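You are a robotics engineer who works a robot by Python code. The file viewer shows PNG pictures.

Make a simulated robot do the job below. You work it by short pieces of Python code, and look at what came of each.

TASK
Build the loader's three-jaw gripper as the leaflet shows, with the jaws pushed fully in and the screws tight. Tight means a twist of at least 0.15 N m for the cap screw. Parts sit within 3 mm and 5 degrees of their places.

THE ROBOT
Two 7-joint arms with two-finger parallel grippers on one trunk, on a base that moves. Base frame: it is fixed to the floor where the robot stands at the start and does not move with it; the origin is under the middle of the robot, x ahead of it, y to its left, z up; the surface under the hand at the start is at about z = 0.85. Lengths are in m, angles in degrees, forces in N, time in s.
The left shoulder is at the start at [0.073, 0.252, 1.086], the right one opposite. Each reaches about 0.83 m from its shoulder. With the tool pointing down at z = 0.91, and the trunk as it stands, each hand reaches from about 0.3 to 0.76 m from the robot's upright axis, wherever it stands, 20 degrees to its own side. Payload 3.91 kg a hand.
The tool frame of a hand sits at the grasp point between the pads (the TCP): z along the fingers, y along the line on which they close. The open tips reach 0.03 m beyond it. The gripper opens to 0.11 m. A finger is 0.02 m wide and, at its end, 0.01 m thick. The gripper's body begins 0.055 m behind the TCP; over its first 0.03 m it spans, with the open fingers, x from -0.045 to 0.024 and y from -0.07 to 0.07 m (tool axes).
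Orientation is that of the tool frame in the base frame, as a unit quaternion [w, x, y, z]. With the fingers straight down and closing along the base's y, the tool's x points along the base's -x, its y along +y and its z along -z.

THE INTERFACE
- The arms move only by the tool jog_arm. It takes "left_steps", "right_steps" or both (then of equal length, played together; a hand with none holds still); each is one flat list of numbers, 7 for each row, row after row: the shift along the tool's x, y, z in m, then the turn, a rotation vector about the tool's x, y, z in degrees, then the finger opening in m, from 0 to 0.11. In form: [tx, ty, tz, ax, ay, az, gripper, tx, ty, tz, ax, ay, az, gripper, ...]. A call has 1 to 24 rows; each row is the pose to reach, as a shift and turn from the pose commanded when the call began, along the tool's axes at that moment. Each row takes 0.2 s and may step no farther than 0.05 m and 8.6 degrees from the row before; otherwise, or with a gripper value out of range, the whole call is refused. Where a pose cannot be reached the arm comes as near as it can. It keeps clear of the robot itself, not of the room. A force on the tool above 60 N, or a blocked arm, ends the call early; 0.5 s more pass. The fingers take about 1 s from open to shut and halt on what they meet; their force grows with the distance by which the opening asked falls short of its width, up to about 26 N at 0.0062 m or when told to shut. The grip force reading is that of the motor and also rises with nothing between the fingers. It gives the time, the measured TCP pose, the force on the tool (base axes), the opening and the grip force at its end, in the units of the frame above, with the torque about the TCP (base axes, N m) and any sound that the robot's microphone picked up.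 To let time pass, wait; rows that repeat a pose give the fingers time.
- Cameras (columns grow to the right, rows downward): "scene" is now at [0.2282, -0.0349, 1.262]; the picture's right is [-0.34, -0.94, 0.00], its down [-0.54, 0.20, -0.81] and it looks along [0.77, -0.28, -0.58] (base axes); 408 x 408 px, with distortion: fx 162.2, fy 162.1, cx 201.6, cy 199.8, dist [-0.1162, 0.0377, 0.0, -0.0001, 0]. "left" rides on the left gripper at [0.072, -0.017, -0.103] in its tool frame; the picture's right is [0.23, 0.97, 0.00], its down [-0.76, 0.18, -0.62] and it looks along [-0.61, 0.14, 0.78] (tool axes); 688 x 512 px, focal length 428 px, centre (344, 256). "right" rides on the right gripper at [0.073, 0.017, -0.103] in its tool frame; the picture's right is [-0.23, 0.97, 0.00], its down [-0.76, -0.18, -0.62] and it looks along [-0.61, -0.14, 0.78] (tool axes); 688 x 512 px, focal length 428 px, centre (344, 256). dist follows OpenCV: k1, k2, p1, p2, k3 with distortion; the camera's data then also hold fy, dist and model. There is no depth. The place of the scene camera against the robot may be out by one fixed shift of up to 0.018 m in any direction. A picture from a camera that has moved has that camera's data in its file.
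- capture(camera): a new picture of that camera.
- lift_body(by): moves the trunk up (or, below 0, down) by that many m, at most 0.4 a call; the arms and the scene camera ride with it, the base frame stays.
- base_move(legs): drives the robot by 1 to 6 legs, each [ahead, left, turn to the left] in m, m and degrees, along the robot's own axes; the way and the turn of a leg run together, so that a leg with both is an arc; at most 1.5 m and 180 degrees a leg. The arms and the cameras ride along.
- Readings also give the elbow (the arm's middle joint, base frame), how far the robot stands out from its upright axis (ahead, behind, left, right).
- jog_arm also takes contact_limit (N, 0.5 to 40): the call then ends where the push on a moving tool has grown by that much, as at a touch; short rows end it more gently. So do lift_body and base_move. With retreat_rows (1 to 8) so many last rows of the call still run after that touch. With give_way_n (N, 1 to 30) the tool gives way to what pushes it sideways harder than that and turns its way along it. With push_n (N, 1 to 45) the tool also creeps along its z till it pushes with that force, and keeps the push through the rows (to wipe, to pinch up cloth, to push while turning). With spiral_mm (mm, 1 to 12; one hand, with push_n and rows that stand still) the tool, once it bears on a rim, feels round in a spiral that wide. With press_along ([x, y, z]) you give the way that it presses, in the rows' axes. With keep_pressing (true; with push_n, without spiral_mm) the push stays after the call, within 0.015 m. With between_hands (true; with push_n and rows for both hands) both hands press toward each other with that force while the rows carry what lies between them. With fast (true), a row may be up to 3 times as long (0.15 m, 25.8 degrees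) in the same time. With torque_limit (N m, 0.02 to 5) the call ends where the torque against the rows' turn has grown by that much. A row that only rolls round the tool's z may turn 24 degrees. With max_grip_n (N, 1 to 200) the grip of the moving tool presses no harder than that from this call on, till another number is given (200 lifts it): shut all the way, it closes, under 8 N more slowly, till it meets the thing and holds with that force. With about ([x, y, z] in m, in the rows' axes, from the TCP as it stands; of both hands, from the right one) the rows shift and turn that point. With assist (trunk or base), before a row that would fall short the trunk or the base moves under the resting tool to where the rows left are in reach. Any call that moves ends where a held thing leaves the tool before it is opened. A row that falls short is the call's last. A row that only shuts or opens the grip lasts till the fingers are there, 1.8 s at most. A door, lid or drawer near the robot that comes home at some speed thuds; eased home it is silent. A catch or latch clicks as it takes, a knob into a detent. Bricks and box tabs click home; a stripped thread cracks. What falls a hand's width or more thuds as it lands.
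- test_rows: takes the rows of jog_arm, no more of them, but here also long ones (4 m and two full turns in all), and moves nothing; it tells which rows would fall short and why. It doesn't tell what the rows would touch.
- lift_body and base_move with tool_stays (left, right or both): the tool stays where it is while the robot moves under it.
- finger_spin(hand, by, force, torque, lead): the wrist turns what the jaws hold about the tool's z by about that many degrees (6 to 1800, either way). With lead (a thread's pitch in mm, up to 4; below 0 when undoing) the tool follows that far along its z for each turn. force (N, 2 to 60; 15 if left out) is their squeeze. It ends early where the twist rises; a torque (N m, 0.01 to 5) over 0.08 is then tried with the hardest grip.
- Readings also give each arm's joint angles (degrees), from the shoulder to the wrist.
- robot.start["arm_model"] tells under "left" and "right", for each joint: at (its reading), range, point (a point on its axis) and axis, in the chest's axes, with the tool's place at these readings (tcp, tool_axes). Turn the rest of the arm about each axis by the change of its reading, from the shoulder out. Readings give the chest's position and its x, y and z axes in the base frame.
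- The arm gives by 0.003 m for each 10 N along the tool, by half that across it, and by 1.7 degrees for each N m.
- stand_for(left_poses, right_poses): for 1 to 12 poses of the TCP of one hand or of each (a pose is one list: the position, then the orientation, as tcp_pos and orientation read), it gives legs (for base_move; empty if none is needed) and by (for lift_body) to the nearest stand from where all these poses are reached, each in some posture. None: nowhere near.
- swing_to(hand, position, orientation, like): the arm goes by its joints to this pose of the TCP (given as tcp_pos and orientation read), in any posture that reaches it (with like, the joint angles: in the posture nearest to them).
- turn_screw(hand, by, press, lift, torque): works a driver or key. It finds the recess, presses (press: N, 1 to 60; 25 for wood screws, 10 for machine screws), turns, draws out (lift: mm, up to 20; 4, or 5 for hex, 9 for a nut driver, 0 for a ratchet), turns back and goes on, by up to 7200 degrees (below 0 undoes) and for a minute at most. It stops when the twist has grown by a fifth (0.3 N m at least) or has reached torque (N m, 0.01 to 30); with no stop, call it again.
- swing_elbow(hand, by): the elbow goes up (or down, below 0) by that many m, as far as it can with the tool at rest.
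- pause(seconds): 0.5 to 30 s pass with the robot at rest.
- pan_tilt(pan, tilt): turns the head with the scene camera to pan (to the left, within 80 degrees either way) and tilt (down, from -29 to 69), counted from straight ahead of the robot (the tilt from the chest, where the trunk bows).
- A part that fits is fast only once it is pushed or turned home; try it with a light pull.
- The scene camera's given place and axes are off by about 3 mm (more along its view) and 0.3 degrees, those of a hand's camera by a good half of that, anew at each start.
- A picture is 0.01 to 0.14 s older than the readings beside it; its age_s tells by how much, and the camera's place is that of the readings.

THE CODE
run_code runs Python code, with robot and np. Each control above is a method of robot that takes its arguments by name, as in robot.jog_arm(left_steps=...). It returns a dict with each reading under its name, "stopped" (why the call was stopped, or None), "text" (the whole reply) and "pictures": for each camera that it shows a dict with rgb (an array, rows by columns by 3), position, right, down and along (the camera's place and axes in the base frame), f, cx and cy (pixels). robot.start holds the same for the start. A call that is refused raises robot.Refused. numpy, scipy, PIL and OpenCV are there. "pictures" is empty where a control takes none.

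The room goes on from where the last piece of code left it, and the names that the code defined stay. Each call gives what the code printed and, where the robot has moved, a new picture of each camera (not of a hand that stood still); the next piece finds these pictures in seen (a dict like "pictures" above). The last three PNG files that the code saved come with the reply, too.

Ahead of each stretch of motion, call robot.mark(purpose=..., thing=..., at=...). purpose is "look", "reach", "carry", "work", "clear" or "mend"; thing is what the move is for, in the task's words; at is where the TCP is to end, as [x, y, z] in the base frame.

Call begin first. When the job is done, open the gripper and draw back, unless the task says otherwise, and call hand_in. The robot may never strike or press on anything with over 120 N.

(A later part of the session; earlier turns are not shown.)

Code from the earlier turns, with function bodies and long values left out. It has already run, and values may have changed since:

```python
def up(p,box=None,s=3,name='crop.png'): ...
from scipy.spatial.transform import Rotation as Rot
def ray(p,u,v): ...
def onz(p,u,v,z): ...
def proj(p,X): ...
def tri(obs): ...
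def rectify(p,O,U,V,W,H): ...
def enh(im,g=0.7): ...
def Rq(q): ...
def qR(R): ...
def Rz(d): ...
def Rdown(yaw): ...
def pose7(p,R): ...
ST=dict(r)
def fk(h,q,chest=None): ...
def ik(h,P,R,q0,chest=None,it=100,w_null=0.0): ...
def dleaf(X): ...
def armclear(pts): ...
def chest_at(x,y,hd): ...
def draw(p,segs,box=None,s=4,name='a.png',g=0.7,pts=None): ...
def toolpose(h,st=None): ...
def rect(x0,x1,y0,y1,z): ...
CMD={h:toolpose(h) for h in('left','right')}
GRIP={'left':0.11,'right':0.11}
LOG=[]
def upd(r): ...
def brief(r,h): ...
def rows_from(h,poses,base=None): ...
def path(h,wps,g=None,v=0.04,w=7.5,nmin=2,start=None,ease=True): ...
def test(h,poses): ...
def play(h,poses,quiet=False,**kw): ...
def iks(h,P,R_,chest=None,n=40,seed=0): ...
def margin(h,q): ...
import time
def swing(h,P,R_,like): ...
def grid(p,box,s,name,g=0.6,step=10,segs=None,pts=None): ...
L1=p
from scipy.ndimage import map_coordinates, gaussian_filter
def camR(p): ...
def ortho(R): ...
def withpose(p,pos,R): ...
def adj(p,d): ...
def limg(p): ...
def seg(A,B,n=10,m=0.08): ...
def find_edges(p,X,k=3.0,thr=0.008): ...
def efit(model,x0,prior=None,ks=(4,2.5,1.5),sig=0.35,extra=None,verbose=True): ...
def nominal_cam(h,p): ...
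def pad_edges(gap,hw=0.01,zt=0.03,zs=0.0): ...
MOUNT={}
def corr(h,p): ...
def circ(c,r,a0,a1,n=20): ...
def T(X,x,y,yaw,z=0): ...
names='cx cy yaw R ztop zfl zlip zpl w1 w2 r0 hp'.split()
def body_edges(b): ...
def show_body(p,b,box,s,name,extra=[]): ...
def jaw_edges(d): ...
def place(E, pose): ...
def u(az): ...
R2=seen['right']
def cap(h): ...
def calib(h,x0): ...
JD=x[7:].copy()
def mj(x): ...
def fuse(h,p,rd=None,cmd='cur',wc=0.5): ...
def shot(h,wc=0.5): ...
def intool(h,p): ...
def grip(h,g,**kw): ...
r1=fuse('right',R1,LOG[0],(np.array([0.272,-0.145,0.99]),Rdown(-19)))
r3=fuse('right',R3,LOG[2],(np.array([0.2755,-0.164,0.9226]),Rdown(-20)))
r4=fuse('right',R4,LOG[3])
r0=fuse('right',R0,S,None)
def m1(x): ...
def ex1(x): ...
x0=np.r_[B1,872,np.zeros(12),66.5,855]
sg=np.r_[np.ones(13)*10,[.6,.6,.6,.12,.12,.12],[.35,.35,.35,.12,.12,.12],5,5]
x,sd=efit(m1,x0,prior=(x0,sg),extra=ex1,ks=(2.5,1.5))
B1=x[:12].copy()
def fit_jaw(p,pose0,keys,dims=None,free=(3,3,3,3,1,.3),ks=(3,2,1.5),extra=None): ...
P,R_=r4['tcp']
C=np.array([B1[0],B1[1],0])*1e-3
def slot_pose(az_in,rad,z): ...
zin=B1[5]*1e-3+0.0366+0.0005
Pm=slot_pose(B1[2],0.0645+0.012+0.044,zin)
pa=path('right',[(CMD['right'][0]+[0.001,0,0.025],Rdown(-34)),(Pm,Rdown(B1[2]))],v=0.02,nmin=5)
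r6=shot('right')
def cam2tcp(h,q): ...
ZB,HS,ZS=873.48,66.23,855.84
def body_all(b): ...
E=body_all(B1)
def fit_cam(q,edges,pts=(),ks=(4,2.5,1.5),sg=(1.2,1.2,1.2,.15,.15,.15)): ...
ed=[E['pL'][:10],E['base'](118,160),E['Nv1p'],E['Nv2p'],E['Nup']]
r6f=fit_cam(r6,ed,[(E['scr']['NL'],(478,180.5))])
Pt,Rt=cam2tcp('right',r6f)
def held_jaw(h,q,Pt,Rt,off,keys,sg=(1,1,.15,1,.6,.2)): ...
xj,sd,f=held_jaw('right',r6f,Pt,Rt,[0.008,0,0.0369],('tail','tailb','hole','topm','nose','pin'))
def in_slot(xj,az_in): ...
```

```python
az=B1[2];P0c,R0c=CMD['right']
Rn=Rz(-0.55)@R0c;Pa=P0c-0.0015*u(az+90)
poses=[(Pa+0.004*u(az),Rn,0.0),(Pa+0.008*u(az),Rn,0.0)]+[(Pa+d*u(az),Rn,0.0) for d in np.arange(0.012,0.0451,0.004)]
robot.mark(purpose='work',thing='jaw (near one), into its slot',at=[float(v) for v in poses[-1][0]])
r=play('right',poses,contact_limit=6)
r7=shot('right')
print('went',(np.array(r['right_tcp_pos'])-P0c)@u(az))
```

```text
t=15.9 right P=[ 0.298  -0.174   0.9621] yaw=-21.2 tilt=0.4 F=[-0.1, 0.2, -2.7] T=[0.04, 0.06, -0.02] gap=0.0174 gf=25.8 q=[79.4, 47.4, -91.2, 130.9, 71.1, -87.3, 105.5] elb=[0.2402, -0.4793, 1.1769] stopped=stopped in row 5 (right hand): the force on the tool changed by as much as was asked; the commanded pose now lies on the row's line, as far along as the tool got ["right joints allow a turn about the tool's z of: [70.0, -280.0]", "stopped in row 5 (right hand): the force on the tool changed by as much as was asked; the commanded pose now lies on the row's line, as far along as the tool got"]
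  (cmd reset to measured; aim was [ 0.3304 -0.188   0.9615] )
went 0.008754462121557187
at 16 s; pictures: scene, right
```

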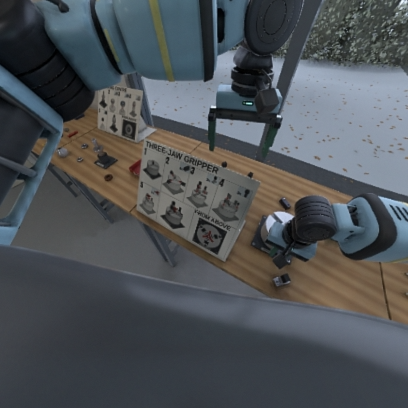

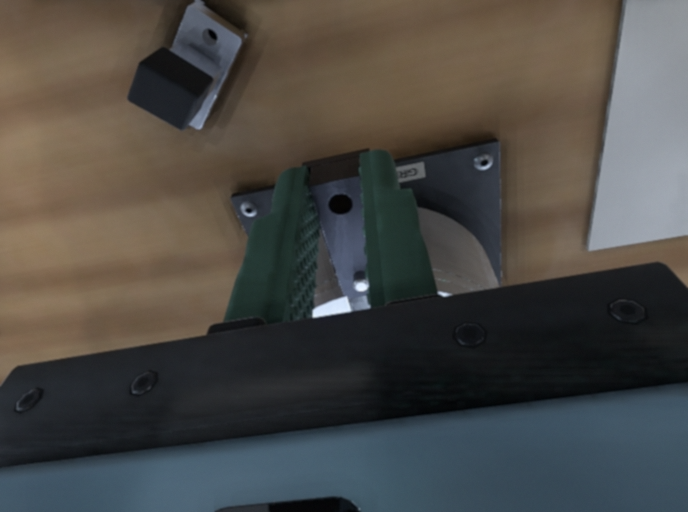

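```python
print(r['text'])
r7=fuse('right',r7['raw'],cmd=None)
E=body_all(B1)
print({k:proj(r7,v) for k,v in E['scr'].items()})
grid(r7,(295,250,385,325),12,'a.png',g=0.8)
grid(r7,(220,130,520,330),4,'b.png',segs=[E['pL'],E['pR'],E['pN'],E['base'](100,260),E['rim'](100,260),E['Nfloor'],E['Nv1p'],E['Nv2p'],E['Nup']],pts=list(E['scr'].values()))
```

```text
t: 15.9
left_tcp_pos: [0.432, -0.0083, 1.224]
left_orientation: [-0.001, 0.0, 1.0, 0.0]
left_wrist_force: [0.6, -0.4, 0.2]
left_wrist_torque: [-0.02, 0.0, -0.03]
left_finger_gap: 0.1102
left_finger_force: 0.1
left_joint angles: [118.0, 9.2, -89.9, 81.9, 109.2, -96.0, 73.8]
left_elbow: [0.322, 0.2749, 1.3683]
right_tcp_pos: [0.298, -0.174, 0.9621]
right_orientation: [-0.003, 0.184, 0.983, -0.001]
right_wrist_force: [-0.1, 0.2, -2.7]
right_wrist_torque: [0.04, 0.06, -0.02]
right_finger_gap: 0.0174
right_finger_force: 25.8
right_joint angles: [79.4, 47.4, -91.2, 130.9, 71.1, -87.3, 105.5]
right_elbow: [0.2402, -0.4793, 1.1769]
right joints allow a turn about the tool's z of: [70.0, -280.0]
trunk travel left (down, up): [-0.51, 0.004]
robot x, y, heading: [0.0004, 0.0027, 0.1]
stands out: [0.477, 0.28, 0.336, 0.541]
chest position: [-0.0137, -0.0, 1.2594]
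chest axes: [[0.9904, 0.0, -0.1384], [0.0, 1.0, -0.0001], [0.1384, 0.0001, 0.9904]]
head pan, tilt: [10.0, 52.2]
stopped in row 5 (right hand): the force on the tool changed by as much as was asked; the commanded pose now lies on the row's line, as far along as the tool got
{'NR': array([248.8698, 209.9776]), 'NL': array([482.4402, 163.3709]), 'FR': array([310.8524, 353.786 ]), 'FL': array([487.8242, 328.0734])}
at 16 s; pictures: a.png, b.png
```

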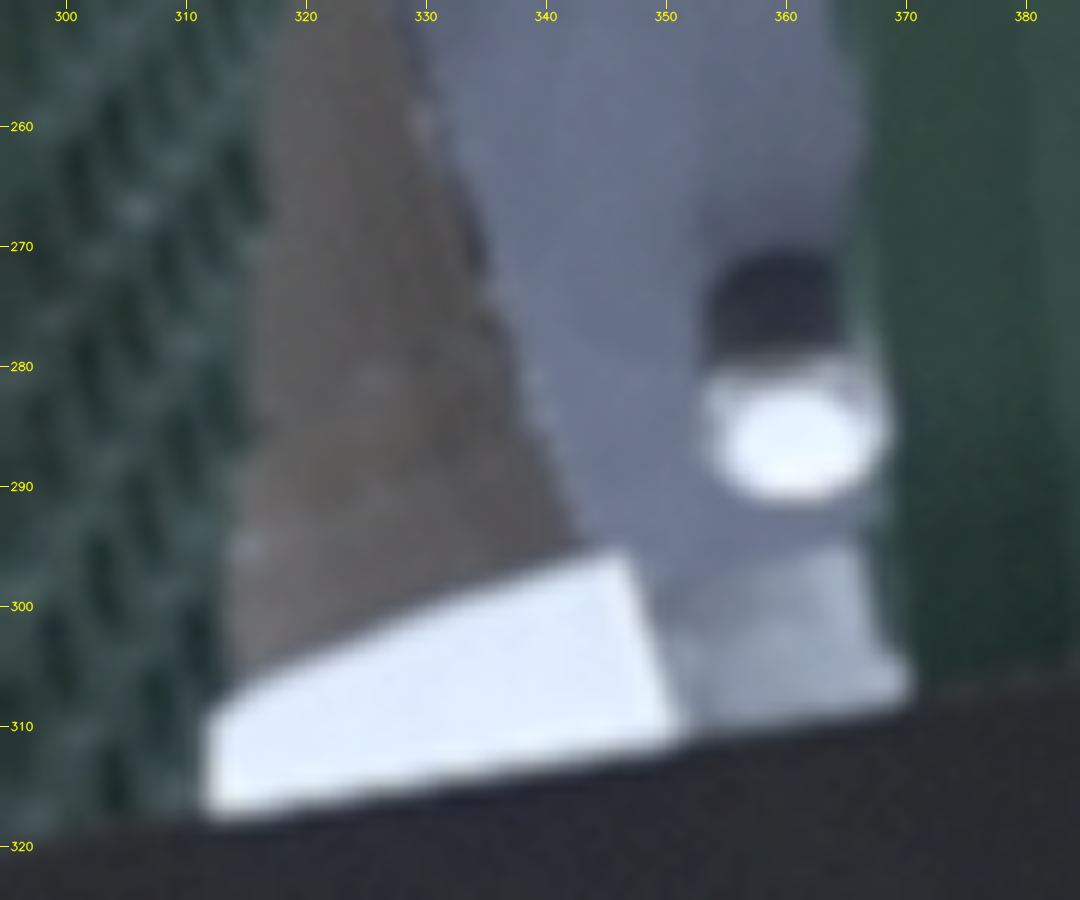

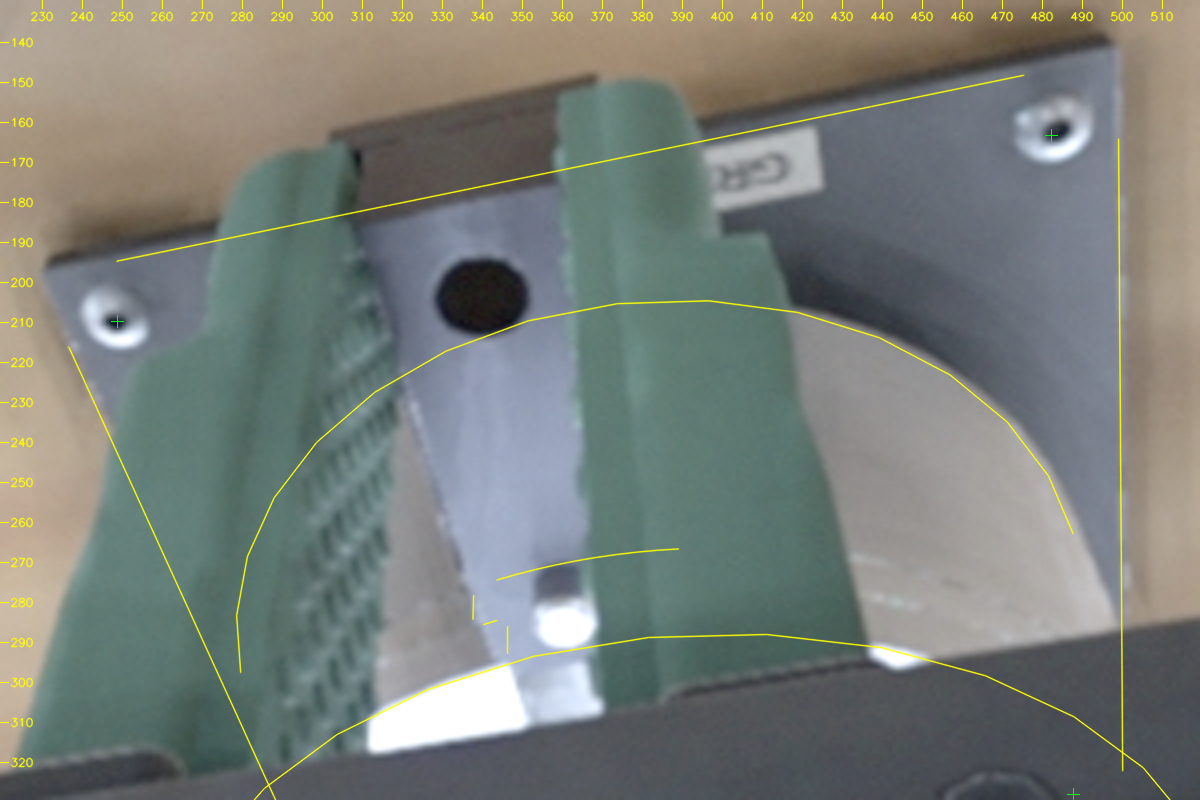

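```python
ed=[E['pL'][:12],E['base'](115,158),E['rim'](189.5,201,8),E['Ntopp'][-2:]]
r7f=fit_cam(r7,ed[:3]+[seg(E['Ntopp'][-1]+(E['Ntopp'][-1]-E['Ntopp'][-2])*0.9,E['Ntopp'][-3],5)],[(E['scr']['NL'],(484,162.2)),(E['scr']['NR'],(248.5,210))])
Pt,Rt=cam2tcp('right',r7f);print('tcp by body',Pt,np.degrees(Rot.from_matrix(Rt@Rdown(B1[2]).T).as_rotvec()))
xj,sd,f=held_jaw('right',r7f,Pt,Rt,[0.008,0,0.0369],('tail','tailb','hole','topm','pin'))
print(xj,sd,'in tool',Rt.T@(xj[:3]*1e-3-Pt));in_slot(xj,B1[2])
grid(r7f,(295,250,385,325),12,'a.png',g=0.8,segs=[X for _,X in f(xj)]+[place(jaw_edges(JD),xj)['nose'],E['rim'](170,205),E['Ntopp'],E['Nv1p'],E['Nv2p'],E['Nup']])
grid(r4,(295,140,385,200),12,'b.png',g=0.6)
```

```text
edge res: -0.1/11 -0.1/15 0.0/8 -0.1/5
cam [ 0.3276 -0.06    1.7376 -0.0435 -0.1012  0.0718] [0.2742 0.3522 0.3568 0.101  0.0772 0.067 ]
tcp by body [ 0.2993 -0.1749  0.9609] [-0.1757  0.4464 -0.1222]
edge res: -0.1/10 0.0/12 0.0/20 0.1/13 -0.4/7
[ 291.6423 -171.9218  924.0767  -20.7697    0.1059   -0.0036] [0.0692 0.0829 0.1263 0.1449 0.1352 0.1896] in tool [0.0079 0.0002 0.0369]
tail radial 118.4 lateral -0.55 above floor -0.32
nose radial 66.6 lateral -0.12 above floor -0.42
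at 16 s; pictures: a.png, b.png
```

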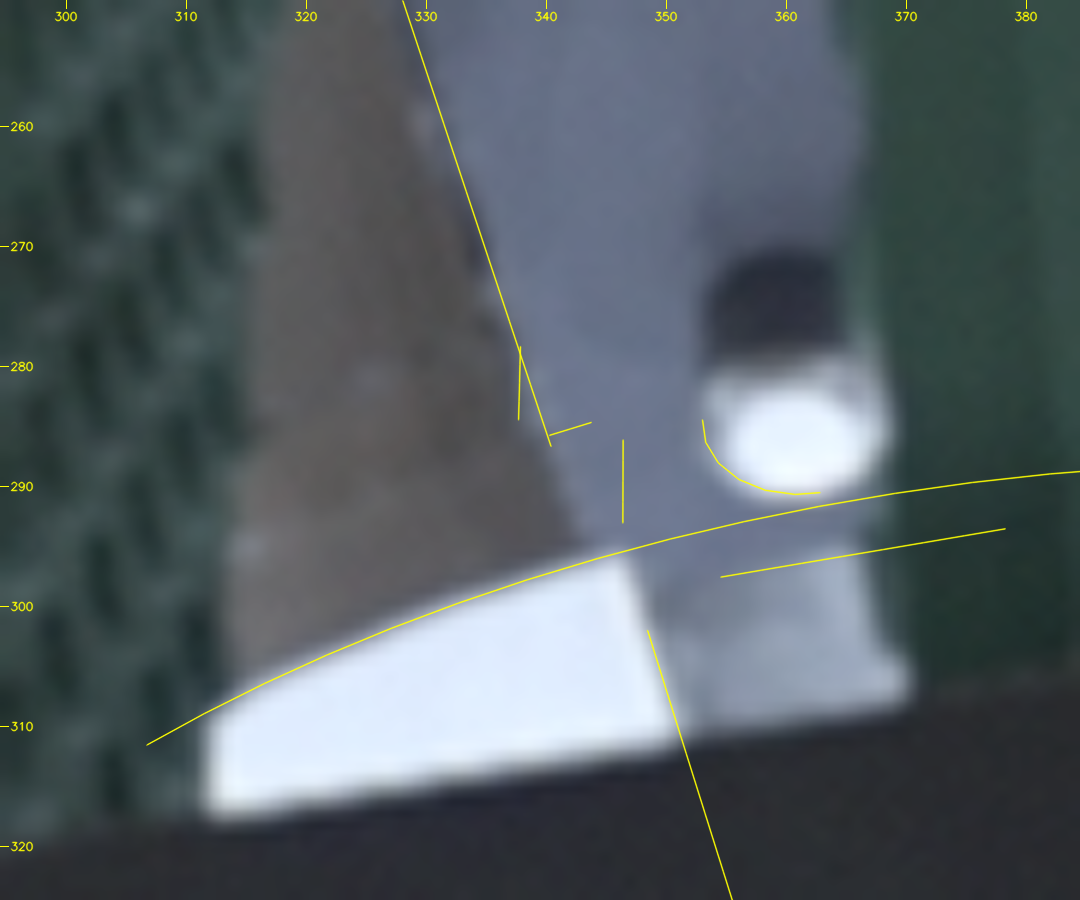

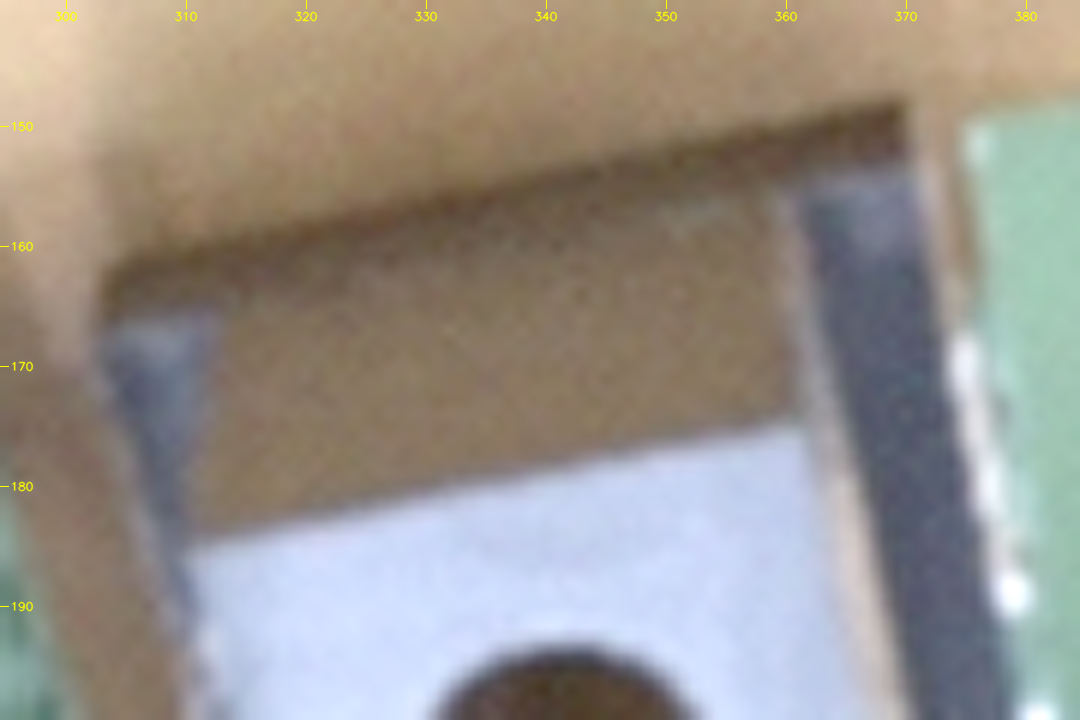

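```python
def play(h,poses,quiet=False,**kw):
    k=int(np.ceil(len(poses)/24));m=int(np.ceil(len(poses)/k))
    for i in range(0,len(poses),m):
        ch=poses[i:i+m];start=CMD[h]
        r=robot.jog_arm(**{h+'_steps':rows_from(h,ch)},**kw);upd(r);LOG.append(r)
        GRIP[h]=ch[-1][2]
        P,R_=toolpose(h,r)
        if r['stopped'] and "row's line" in r['stopped']:
            import re
            j=int(re.search(r'row (\d+)',r['stopped']).group(1))-1
            A=np.array(start[0] if j==0 else ch[j-1][0]);B=np.array(ch[j][0]);d=B-A
            if np.linalg.norm(d)>1e-6:
                d/=np.linalg.norm(d);CMD[h]=(A+d*((P-A)@d),ch[j][1])
            else: CMD[h]=(P,R_)
            brief(r,h);print('  cmd now',CMD[h][0]);return r
        if r['stopped'] or np.linalg.norm(P-ch[-1][0])>0.008 or 'push_n' in kw or 'give_way_n' in kw:
            CMD[h]=(P,R_);brief(r,h);print('  (cmd reset to measured; aim was',ch[-1][0],')');return r
        CMD[h]=(np.array(ch[-1][0]),ch[-1][1])
    if not quiet: brief(r,h)
    return r
def brief(r,h):
    P,R_=toolpose(h,r)
    yaw=np.degrees(np.arctan2(-R_[1,0],-R_[0,0]));tilt=np.degrees(np.arccos(min(1,-R_[2,2])))
    std=('t:','left_','right_','trunk travel','robot x','stands out','chest ','head pan')
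    ex=[l for l in r['text'].split('\n') if not l.startswith(std) and 'allow a turn' not in l]
    print(f"t={r['t']} {h} P={P} yaw={yaw:.1f} tilt={tilt:.1f} F={r[h+'_wrist_force']} T={r[h+'_wrist_torque']} gap={r[h+'_finger_gap']} gf={r[h+'_finger_force']} q={r[h+'_joint angles']} elb={r[h+'_elbow']}",ex)
CMD['right']=(Pa+0.0113*u(az),Rn)
Pb=CMD['right'][0]+[0,0,0.0013]+0.0004*u(az+90);Rb=Rz(-0.3)@Rn
poses=[(Pb,Rb,0.0)]+[(Pb+d*u(az),Rb,0.0) for d in np.arange(0.002,0.0341,0.004)]
r=play('right',poses,contact_limit=6)
r8=shot('right')
print('went',(np.array(r['right_tcp_pos'])-Pb)@u(az))
```

```text
t=17.1 right P=[ 0.2982 -0.1747  0.9633] yaw=-21.8 tilt=0.5 F=[-0.2, 0.1, -1.6] T=[0.03, 0.06, 0.01] gap=0.0174 gf=26.0 q=[79.3, 47.5, -90.8, 130.9, 71.4, -87.2, 105.6] elb=[0.2409, -0.4767, 1.1765] ["stopped in row 3 (right hand): the force on the tool changed by as much as was asked; the commanded pose now lies on the row's line, as far along as the tool got"]
  cmd now [ 0.2981 -0.175   0.9628]
went -0.0021055298837214607
at 17 s; pictures: scene
```

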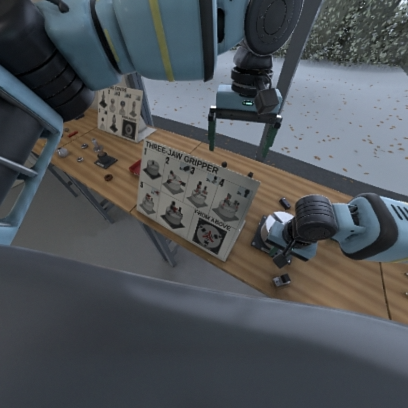

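```python
def pl(z): return T(seg([-B1[11],-B1[11],z],[-B1[11],B1[11],z],30),*B1[:3])*1e-3
grid(r7f,(400,130,505,185),11,'a.png',segs=[pl(854.77),(pl(851),(255,0,0))],g=0.5)
grid(r4,(480,195,605,260),9,'b.png',segs=[pl(854.77),(pl(851),(255,0,0))],g=0.5)
r8=fuse('right',r8['raw'],cmd=None)
r8f=fit_cam(r8,ed[:3]+[seg(E['Ntopp'][-1]+(E['Ntopp'][-1]-E['Ntopp'][-2])*0.9,E['Ntopp'][-3],5)])
Pt,Rt=cam2tcp('right',r8f);print('tcp by body',Pt)
xj,sd,f=held_jaw('right',r8f,Pt,Rt,[0.008,0,0.0369],('tail','tailb','hole','topm','pin'));in_slot(xj,B1[2])
grid(r8f,(295,250,385,325),12,'c.png',g=0.8,segs=[place(jaw_edges(JD),xj)['nose'],E['rim'](170,205),E['Ntopp'],E['Nv1p'],E['Nv2p'],E['Nup']])
```

```text
edge res: -0.3/11 -0.0/14 0.0/8 -0.1/5
cam [ 0.8411 -0.2244  1.4176 -0.0502  0.0188 -0.0443] [0.3598 0.4202 0.5171 0.1225 0.1088 0.0836]
tcp by body [ 0.2997 -0.1746  0.9621]
edge res: -0.1/10 0.0/12 0.1/20 0.1/13 -0.2/7
tail radial 118.2 lateral 0.03 above floor 0.86
nose radial 66.4 lateral 0.30 above floor 0.62
at 17 s; pictures: a.png, b.png, c.png
```

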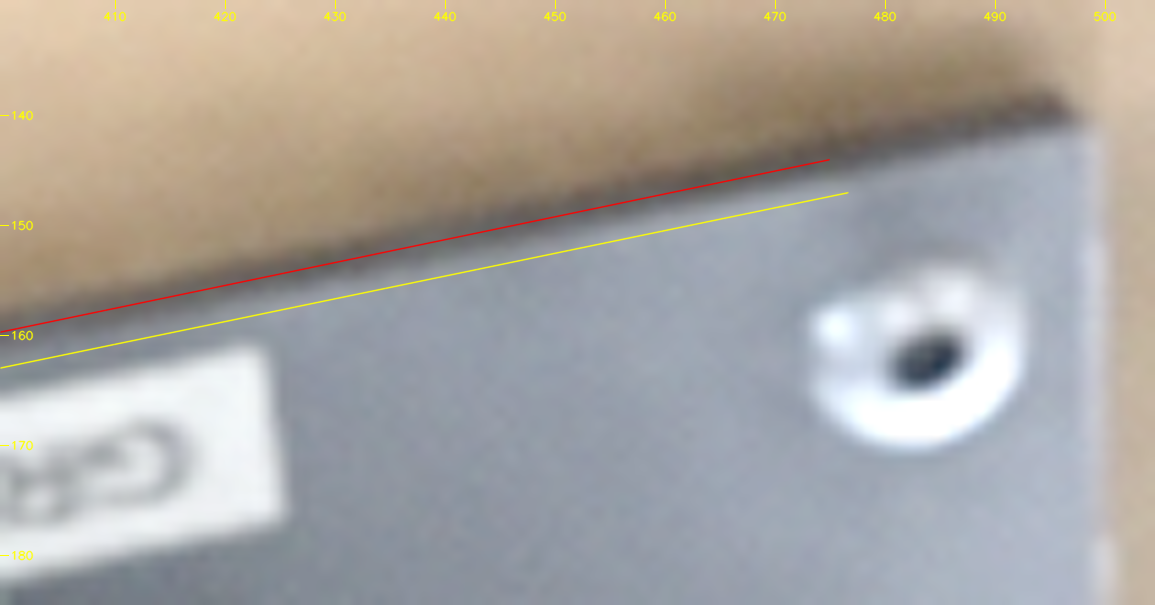

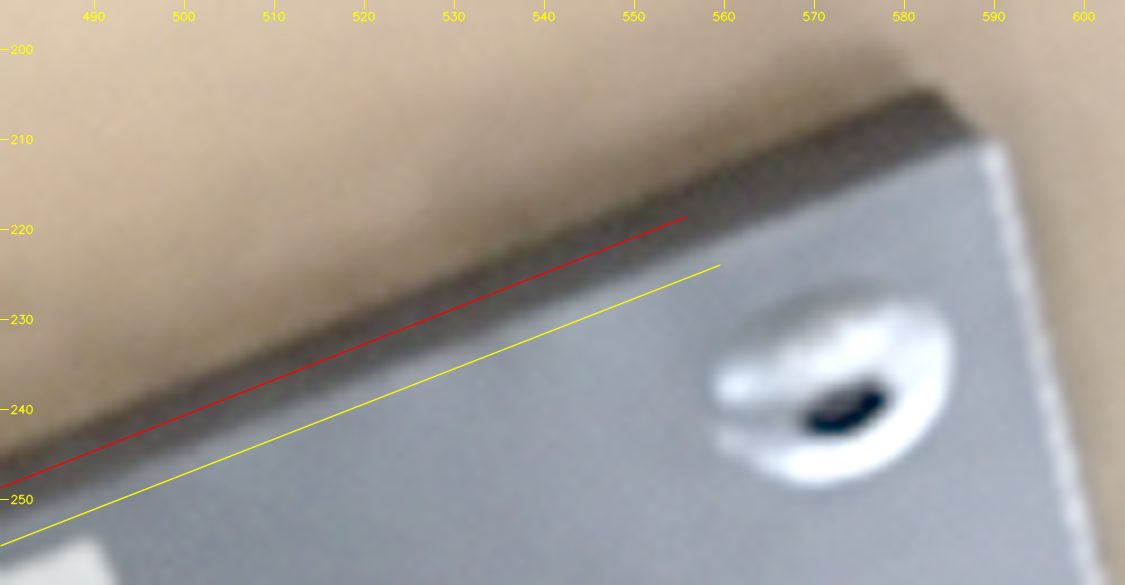

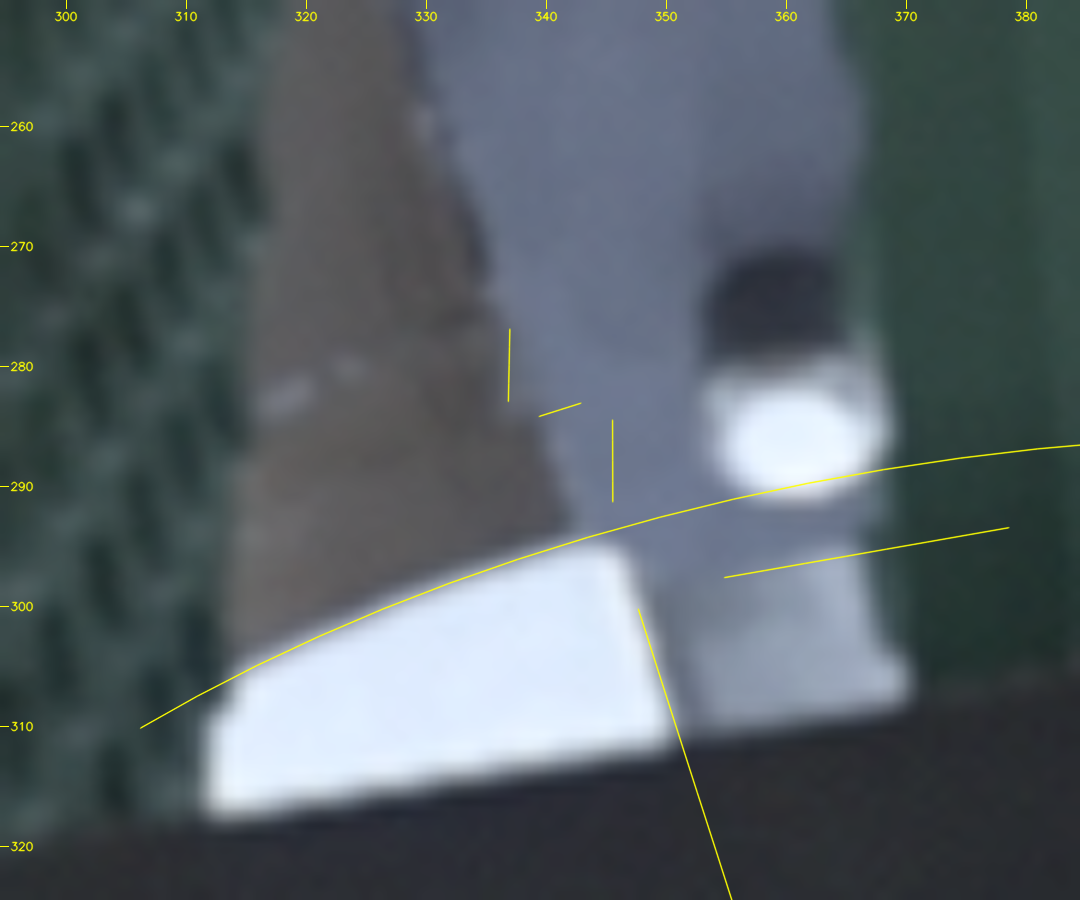

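```python
Pb=CMD['right'][0]+[0,0,0.0019]-0.0001*u(az+90);Rb=CMD['right'][1]
poses=[(Pb,Rb,0.0)]+[(Pb+d*u(az),Rb,0.0) for d in np.arange(0.002,0.0301,0.004)]
r=play('right',poses,contact_limit=6)
r9=shot('right')
print('went',(np.array(r['right_tcp_pos'])-Pb)@u(az))
```

```text
t=18.4 right P=[ 0.3021 -0.1756  0.9665] yaw=-21.9 tilt=0.4 F=[1.3, 3.0, -0.7] T=[0.08, -0.04, 0.15] gap=0.0174 gf=26.3 q=[79.3, 48.0, -90.4, 131.0, 71.4, -87.0, 105.3] elb=[0.2395, -0.4782, 1.1793] ["stopped in row 4 (right hand): the force on the tool changed by as much as was asked; the commanded pose now lies on the row's line, as far along as the tool got"]
  cmd now [ 0.3017 -0.1765  0.9647]
went 0.003961124163556865
at 18 s; pictures: scene
```

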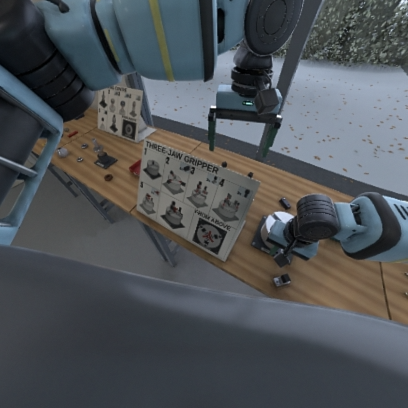

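```python
Pb=CMD['right'][0]+0.0007*u(az+90);Rb=CMD['right'][1]
poses=[(Pb+d*u(az),Rb,0.0) for d in np.arange(0.001,0.0261,0.004)]
r=play('right',poses,contact_limit=8)
r10=shot('right')
print('went',(np.array(r['right_tcp_pos'])-Pb)@u(az),'radial',(C-np.array(r['right_tcp_pos']))@u(az))
```

```text
t=20.2 right P=[ 0.3225 -0.1838  0.9659] yaw=-22.3 tilt=0.1 F=[-0.6, 2.4, 3.0] T=[0.02, -0.03, 0.07] gap=0.0174 gf=26.4 q=[79.9, 48.1, -89.7, 127.0, 72.5, -86.8, 101.5] elb=[0.2414, -0.479, 1.183] []
went 0.02198490914331892 radial 0.0853594965768457
at 20 s; pictures: scene, right
```

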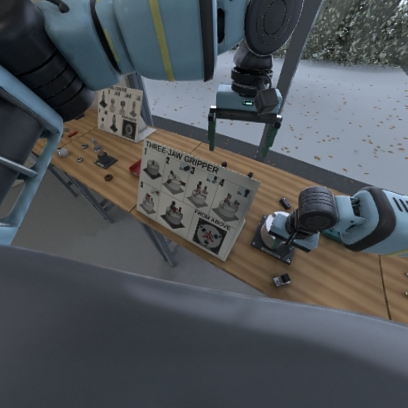

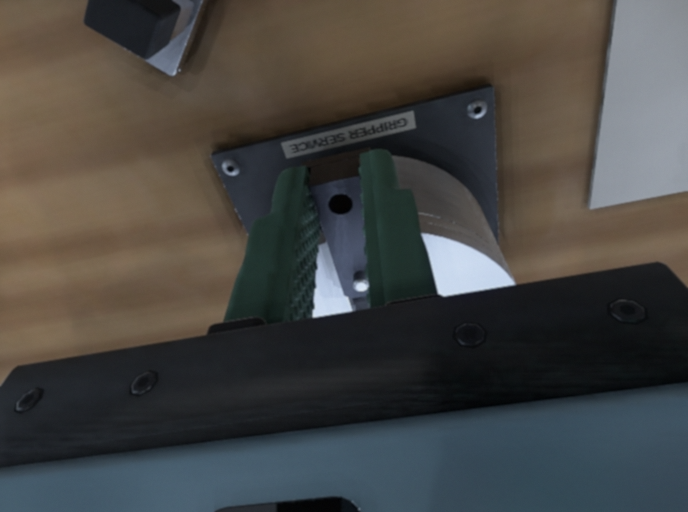

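```python
def push_home(h,azi,lim=10,lat=0.0,dz=0.0):
    P,R_=CMD[h];P=P+lat*u(azi+90)+[0,0,dz];d=u(azi)
    poses=[(P,R_,0.025),(P-0.010*d,R_,0.025),(P-0.022*d,R_,0.025),(P-0.022*d,R_,0.004)]
    play(h,poses)
    rad=(C-P)@d
    P=P-0.022*d
    n=int(np.ceil((rad+0.022-0.071)/0.005))
    poses=[(P+s*d,R_,0.004) for s in np.linspace(0,rad+0.022-0.071,n+1)[1:]]
    r=play(h,poses,contact_limit=lim)
    print('radial',(C-np.array(r[h+'_tcp_pos']))@d);return r
robot.mark(purpose='work',thing='jaw (near one), pushed fully in',at=[float(v) for v in slot_pose(az,0.079,0.9655)])
r=push_home('right',az,lat=0.0004,dz=0.0008)
r11=shot('right',wc=0.2)
E=body_all(B1)
grid(r11,(200,60,560,330),3.5,'a.png',segs=[E['rim'](100,260),E['Ntopp'],E['Ntopm']],pts=list(E['scr'].values()))
```

```text
t=22.4 right P=[ 0.3039 -0.1748  0.9673] yaw=-22.3 tilt=0.0 F=[0.3, 0.6, -1.1] T=[0.02, 0.0, -0.02] gap=0.0044 gf=0.0 q=[79.1, 47.5, -89.8, 130.5, 71.4, -87.9, 105.5] elb=[0.2401, -0.4786, 1.1783] []
t=24.6 right P=[ 0.3267 -0.185   0.9647] yaw=-21.9 tilt=0.7 F=[-2.6, 0.8, -0.6] T=[0.04, 0.07, -0.01] gap=0.0044 gf=0.1 q=[79.4, 48.0, -88.7, 125.7, 73.3, -87.0, 99.8] elb=[0.2384, -0.4805, 1.1792] ["stopped in row 7 (right hand): the force on the tool changed by as much as was asked; the commanded pose now lies on the row's line, as far along as the tool got"]
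  cmd now [ 0.3267 -0.1851  0.9655]
radial 0.08101006817023679
at 25 s; pictures: scene, right, a.png
```

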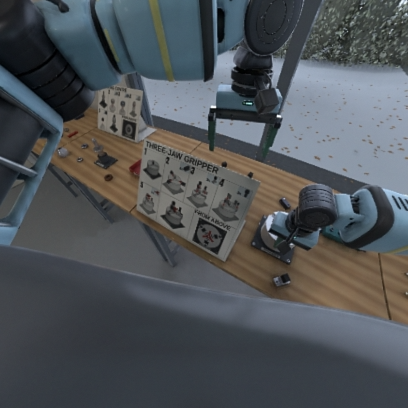

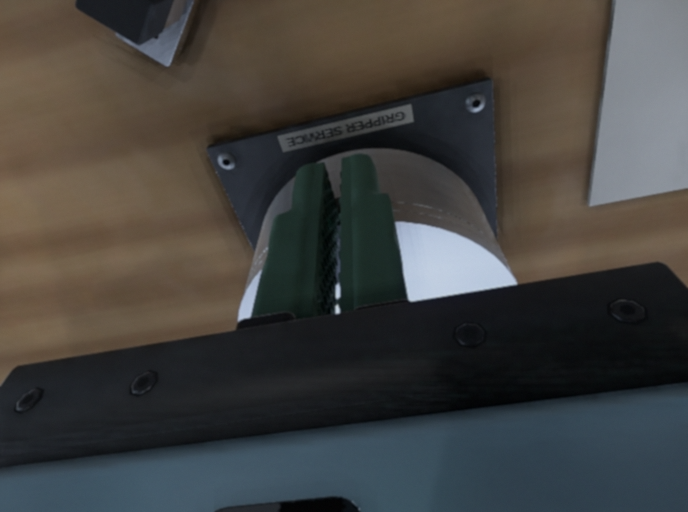

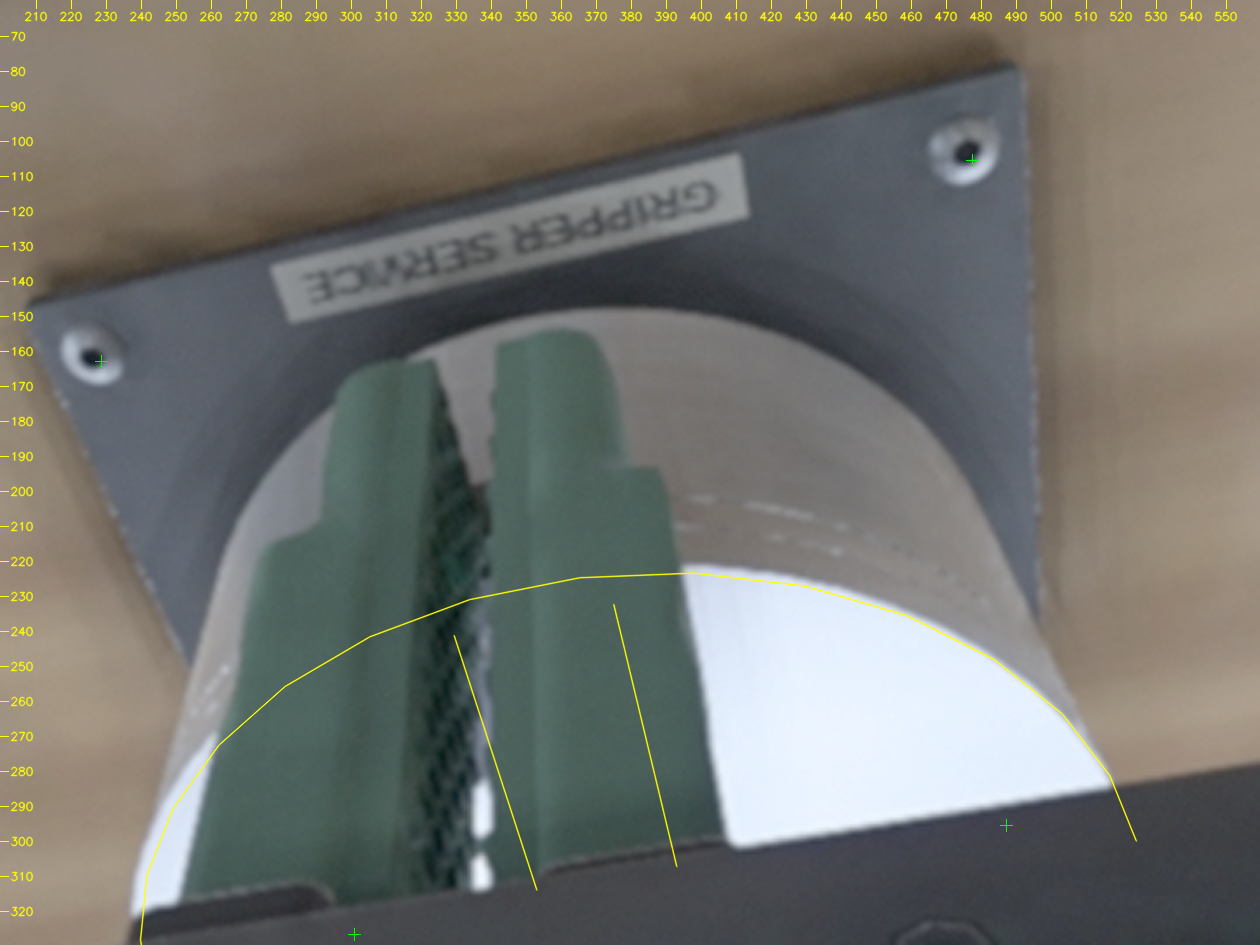

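```python
l1=fuse('left',L1,{**ST,'left_tcp_pos':[0.432,-0.0088,1.2232]},None)
tF=onz(l1,*[53.5,69],0.870);print(tF,onz(l1,57.3,80.3,0.870),onz(l1,76.5,112.3,0.875))
robot.mark(purpose='reach',thing='second jaw (behind the body)',at=[0.556,-0.285,0.889])
P,R_=CMD['right']
pa=path('right',[(P-0.006*u(az)+[0,0,0.02],Rdown(-20)),(P+[0.015,-0.012,0.06],Rdown(-12)),([0.385,-0.23,1.04],Rdown(-3))],g=0.045,v=0.03)
pb=path('right',[([0.49,-0.27,1.02],Rdown(17)),([0.556,-0.285,0.935],Rdown(27))],start=pa[-1][:2])
test('right',pa+pb)
r=play('right',pa)
r12=shot('right')
E=body_all(B1)
show_body(r12,B1,(150,0,560,330),3,'a.png')
```

```text
[ 0.547  -0.2801  0.87  ] [ 0.5579 -0.2783  0.87  ] [ 0.586  -0.2615  0.875 ]
test: every row is in reach
t=26.4 right P=[ 0.3873 -0.2309  1.0411] yaw=-3.1 tilt=0.4 F=[0.1, 0.0, -0.1] T=[-0.03, -0.01, -0.02] gap=0.0449 gf=0.0 q=[87.6, 52.3, -82.2, 117.6, 84.5, -92.5, 67.9] elb=[0.23, -0.499, 1.2201] []
at 26 s; pictures: scene, right, a.png
```

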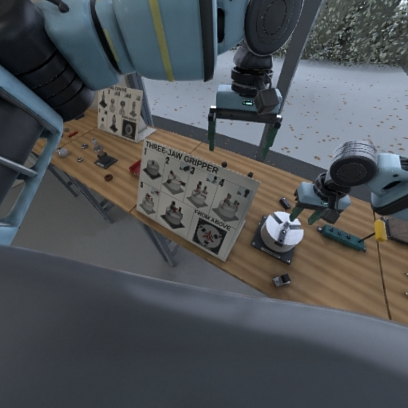

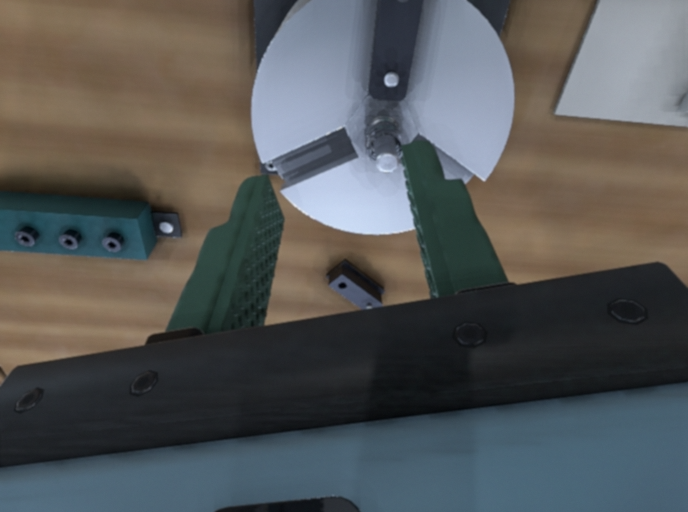

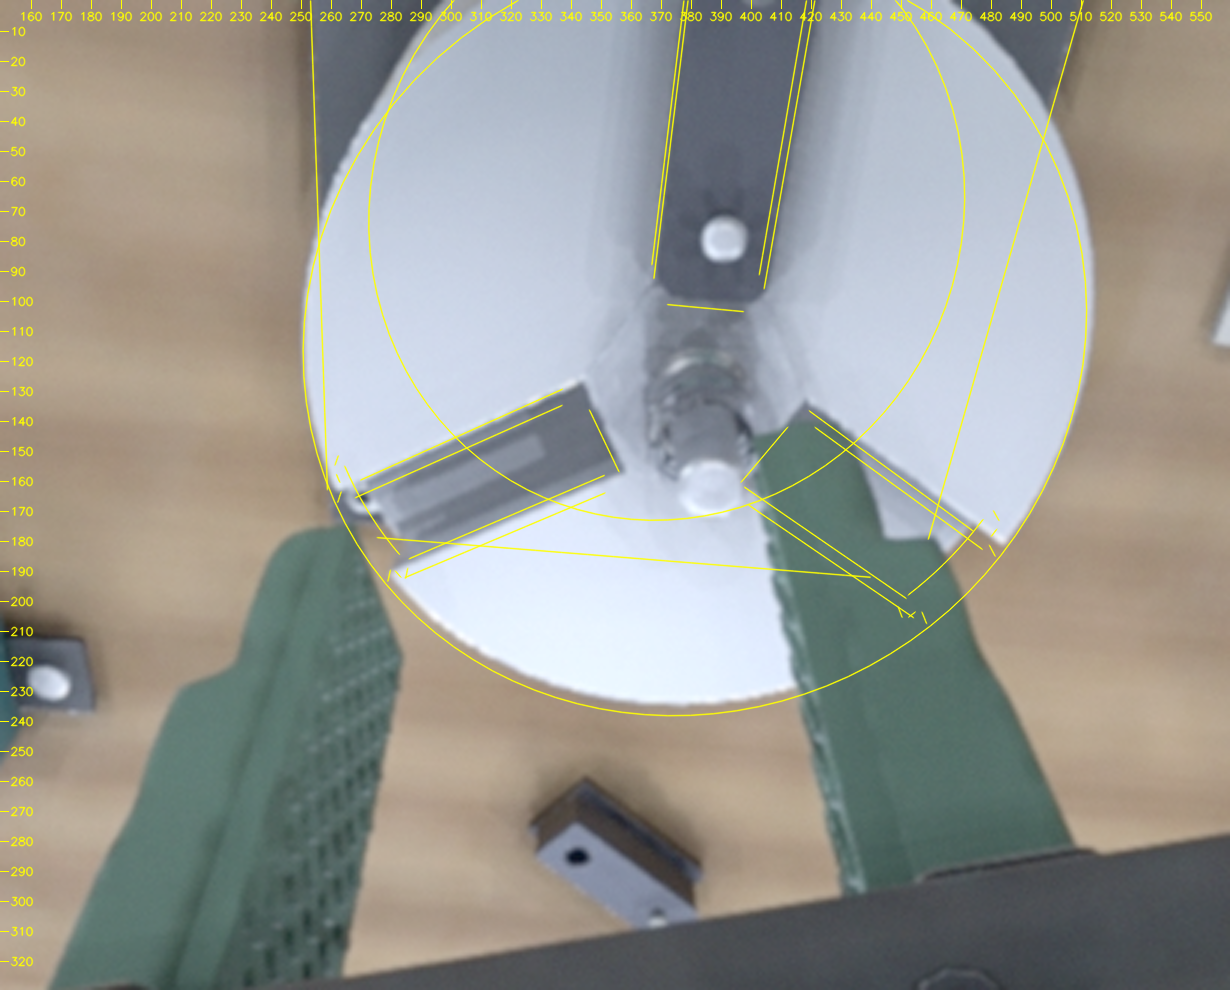

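```python
def limg(p):
    if '_l' not in p: p['_l']=gaussian_filter((p['rgb'].astype(np.float32)/255),(0.5,0.5,0))
    return p['_l']
def recam(h,q,m,d=None):
    """camera of fused picture q with mount parameters m (6 + f scale in %), and tool pose noise d"""
    P,Rt=q['tcp']
    if d is not None: P=P+np.array(d[:3])*1e-3;Rt=Rot.from_rotvec(np.radians(d[3:6])).as_matrix()@Rt
    pn=nominal_cam(h,q['raw']);o=adj(withpose(q,P+Rt@pn['position'],Rt@camR(pn)),m[:6]);o['f']=427.7*(1+m[6]/100);o['tcp']=(P,Rt)
    return o
def toolcam(h,q,m):
    raw=q.get('raw',q);limg(raw);o=adj(nominal_cam(h,raw),m[:6]);o['f']=427.7*(1+m[6]/100);return o
r2=fuse('right',R2,LOG[1],(np.array([0.2618,-0.1122,0.9225]),Rdown(-18.05)))
r10=fuse('right',r10['raw'],LOG[9],None);print(LOG[9]['right_tcp_pos'])
def blob(p,uv,rad=4,dark=True):
    g=limg(p).mean(2);u0,v0=uv
    for _ in range(3):
        U,V=np.meshgrid(np.arange(int(round(u0))-rad,int(round(u0))+rad+1),np.arange(int(round(v0))-rad,int(round(v0))+rad+1))
        w=g[V,U];m=((U-u0)**2+(V-v0)**2<=rad*rad)
        w=(np.percentile(w[m],45)-w) if dark else (w-np.percentile(w[m],55));w=np.clip(w,0,None)*m
        u0,v0=(w*U).sum()/w.sum(),(w*V).sum()/w.sum()
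    return np.array([u0,v0])
PICS=dict(r0=r0,r1=r1,r3=r3,r4=r4,r6=r6,r7=r7,r10=r10,r11=r11,r12=r12)
SC=dict(r0=dict(NR=(490.9,34.8),NL=(631.8,57.5),FR=(446.8,170.3)),r1=dict(NR=(241,233.5),NL=(437.5,201.8)),r3=dict(NL=(495,247.5)),r4=dict(NL=(573,240)),r6=dict(NL=(478.5,180.5)),
        r7=dict(NL=(484,162.2),NR=(248.5,210)),r10=dict(NR=(229,168),NL=(478,109)),r11=dict(NR=(226,162),NL=(476.5,103.5)))
for k in SC:
    for n in SC[k]: SC[k][n]=blob(PICS[k],SC[k][n],3 if k=='r0' else 4)
print(SC)
def ba_edges(k,E):
    if k=='r0': return [E[n] for n in('Ntopp','Ntopm','Nend','pR')]+[E['rim'](195,255),E['rim'](95,168),E['rim'](-48,-30),E['base'](190,280),E['Rtopp'][-3:],E['Rtopm'][-3:]]
    if k=='r1': return [E[n] for n in('Nfloor','Nv1p','Nv1m','Nv2m','Num')]+[E['pR'][:10],E['pL'][:10],E['base'](120,240),E['rim'](189.5,197,5),E['rim'](164,170,4)]
    if k=='r3': return [E['base'](160,190,8)]
    if k=='r4': return []
    if k=='r6': return [E['pL'][:10],E['base'](118,155),E['Nv1p'],E['Nv2p'],E['Nup']]
    if k=='r7': return [E['pL'][:12],E['base'](115,158),E['rim'](189.5,201,8)]
    if k=='r10': return [E['pL'][:12],E['pR'][:8],E['base'](115,165),E['rim'](115,158),E['rim'](190,205,8)]
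    if k=='r11': return [E['pL'][:12],E['pR'][:8],E['base'](115,172),E['base'](200,235),E['rim'](115,160),E['rim'](218,232,6)]
    if k=='r12': return [E['rim'](-48,15,20),E['rim'](72,140,20),E['rim'](220,288,20),E['Rtopp'],E['Rtopm'],E['Rend'],E['Ltopp']]
keys=list(PICS)
def body_all(b):
    E=body_edges(b[:12]);zb,hs,zs=b[12:15];E['base']=lambda a,c,n=16:T(circ([0,0,zb],b[3],a,c,n),b[0],b[1],b[2])*1e-3
    E['scr']={k:T([sx*hs,sy*hs,zs],*b[:3])[0]*1e-3 for k,(sx,sy) in dict(NR=(-1,-1),NL=(-1,1),FR=(1,-1),FL=(1,1)).items()}
    return E
PADS=[(r1,0.1099),(r3,0.0364),(r12,0.0449),(r4,0.0284)]
def mba(x):
    m=x[:9];E=body_all(x[9:24]);out=[]
    for i,k in enumerate(keys):
        c=recam('right',PICS[k],np.r_[m[:6],m[8]],x[24+6*i:30+6*i]);out+=[(c,X) for X in ba_edges(k,E)]
    for q,gap in PADS:
        Ee=pad_edges(gap+m[7]*1e-3,0.01+m[6]*1e-3);c=toolcam('right',q,np.r_[m[:6],m[8]])
        out+=[(c,X[::2]) for X in (Ee if gap>0.06 else Ee[:3])]
    return out
def eba(x):
    m=x[:9];E=body_all(x[9:24]);out=[]
    for i,k in enumerate(keys):
        if k in SC:
            c=recam('right',PICS[k],np.r_[m[:6],m[8]],x[24+6*i:30+6*i]);out+=[(proj(c,E['scr'][n])-uv)/0.4 for n,uv in SC[k].items()]
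    return np.ravel(out)
x0=np.r_[MOUNT['right'],0,B1,ZB,HS,ZS,np.zeros(6*len(keys))]
mu=x0.copy();mu[:9]=0
sg=np.r_[2,2,3,.25,.25,.25,.5,2,1.0,np.ones(15)*10,np.tile([.5,.5,.5,.08,.08,.1],len(keys))]
t0=time.time()
x,sd=efit(mba,x0,prior=(mu,sg),extra=eba,ks=(5,2.5,1.5));print(time.time()-t0)
print('mount',x[:9],sd[:9]);print(dict(zip(names+['zb','hs','zs'],np.round(x[9:24],2).tolist())),sd[9:24]);print(x[24:].reshape(-1,6))
XBA=x.copy()
```

```text
[0.3225, -0.1838, 0.9659]
{'r0': {'NR': array([491.3881,  34.9896]), 'NL': array([631.6617,  57.3416]), 'FR': array([447.9722, 170.6264])}, 'r1': {'NR': array([241.1884, 233.3489]), 'NL': array([437.3605, 202.3199])}, 'r3': {'NL': array([495.5203, 248.4163])}, 'r4': {'NL': array([573.5387, 240.4639])}, 'r6': {'NL': array([478.9392, 180.7971])}, 'r7': {'NL': array([483.8796, 162.3547]), 'NR': array([248.6798, 209.8545])}, 'r10': {'NR': array([230.153, 168.348]), 'NL': array([477.1808, 109.7264])}, 'r11': {'NR': array([226.0059, 161.717 ]), 'NL': array([475.8875, 103.1144])}}
edge res: -0.1/14 0.0/14 0.4/8 -0.7/14 -0.1/15 0.0/16 -0.1/16 -0.1/16 -0.2/3 0.1/3 -0.0/10 0.7/5 0.1/5 0.1/5 -0.2/3 0.5/8 0.0/9 -0.0/16 0.5/2 0.4/3 0.1/8 0.0/9 0.1/14 0.1/5 0.3/4 -0.2/3 -0.0/11 -0.0/15 -0.0/8 -0.0/11 0.4/7 -0.0/15 0.0/15 0.3/4 -0.1/12 0.7/7 0.1/16 -0.1/13 -0.0/16 0.0/6 -0.1/20 0.0/20 -0.0/19 0.0/14 0.0/13 -0.2/8 0.2/14 -0.0/6 0.0/6 0.1/7 -0.2/6 0.0/6 -0.0/7 -0.3/6 0.2/6 0.2/5 0.4/6 -0.5/6 -0.1/4 -0.2/6 -0.0/5 -0.1/4
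49.785632610321045
mount [ 1.4779  0.3661 -0.1679 -0.0234  0.0806 -0.0529 -0.395   1.4575  0.1204] [0.1666 0.2072 0.4805 0.0763 0.0572 0.0484 0.042  0.1523 0.2586]
{'cx': 400.56, 'cy': -214.14, 'yaw': -21.29, 'R': 63.94, 'ztop': 939.57, 'zfl': 925.64, 'zlip': 932.02, 'zpl': 856.35, 'w1': 8.79, 'w2': 12.62, 'r0': 16.14, 'hp': 74.76, 'zb': 875.33, 'hs': 65.79, 'zs': 858.19} [0.3777 0.2453 0.0762 0.1121 0.4066 0.429  0.4211 0.5439 0.0328 0.0883 0.0774 0.1562 0.4942 0.1276 0.5105]
[[-0.2244  0.7976 -0.0659  0.0156  0.013   0.0137]
 [-0.7026 -0.3832 -0.3059  0.0778 -0.0522  0.0934]
 [-0.1611  0.1526 -0.1452 -0.0012  0.0128  0.0196]
 [-0.066  -0.0972 -0.0513 -0.0022  0.0029 -0.0041]
 [-0.3118  0.4637  0.4441  0.0473  0.0342  0.0521]
 [-0.0363 -0.7502 -0.2305 -0.0456  0.0251 -0.036 ]
 [-0.0444  0.619  -0.4492 -0.0229 -0.0737  0.0078]
 [ 0.461   0.1349  0.7237  0.0094  0.024   0.0282]
 [ 1.0903 -0.938   0.0565  0.0093 -0.0458 -0.1537]]
at 26 s; pictures: none, as the robot has not moved
```

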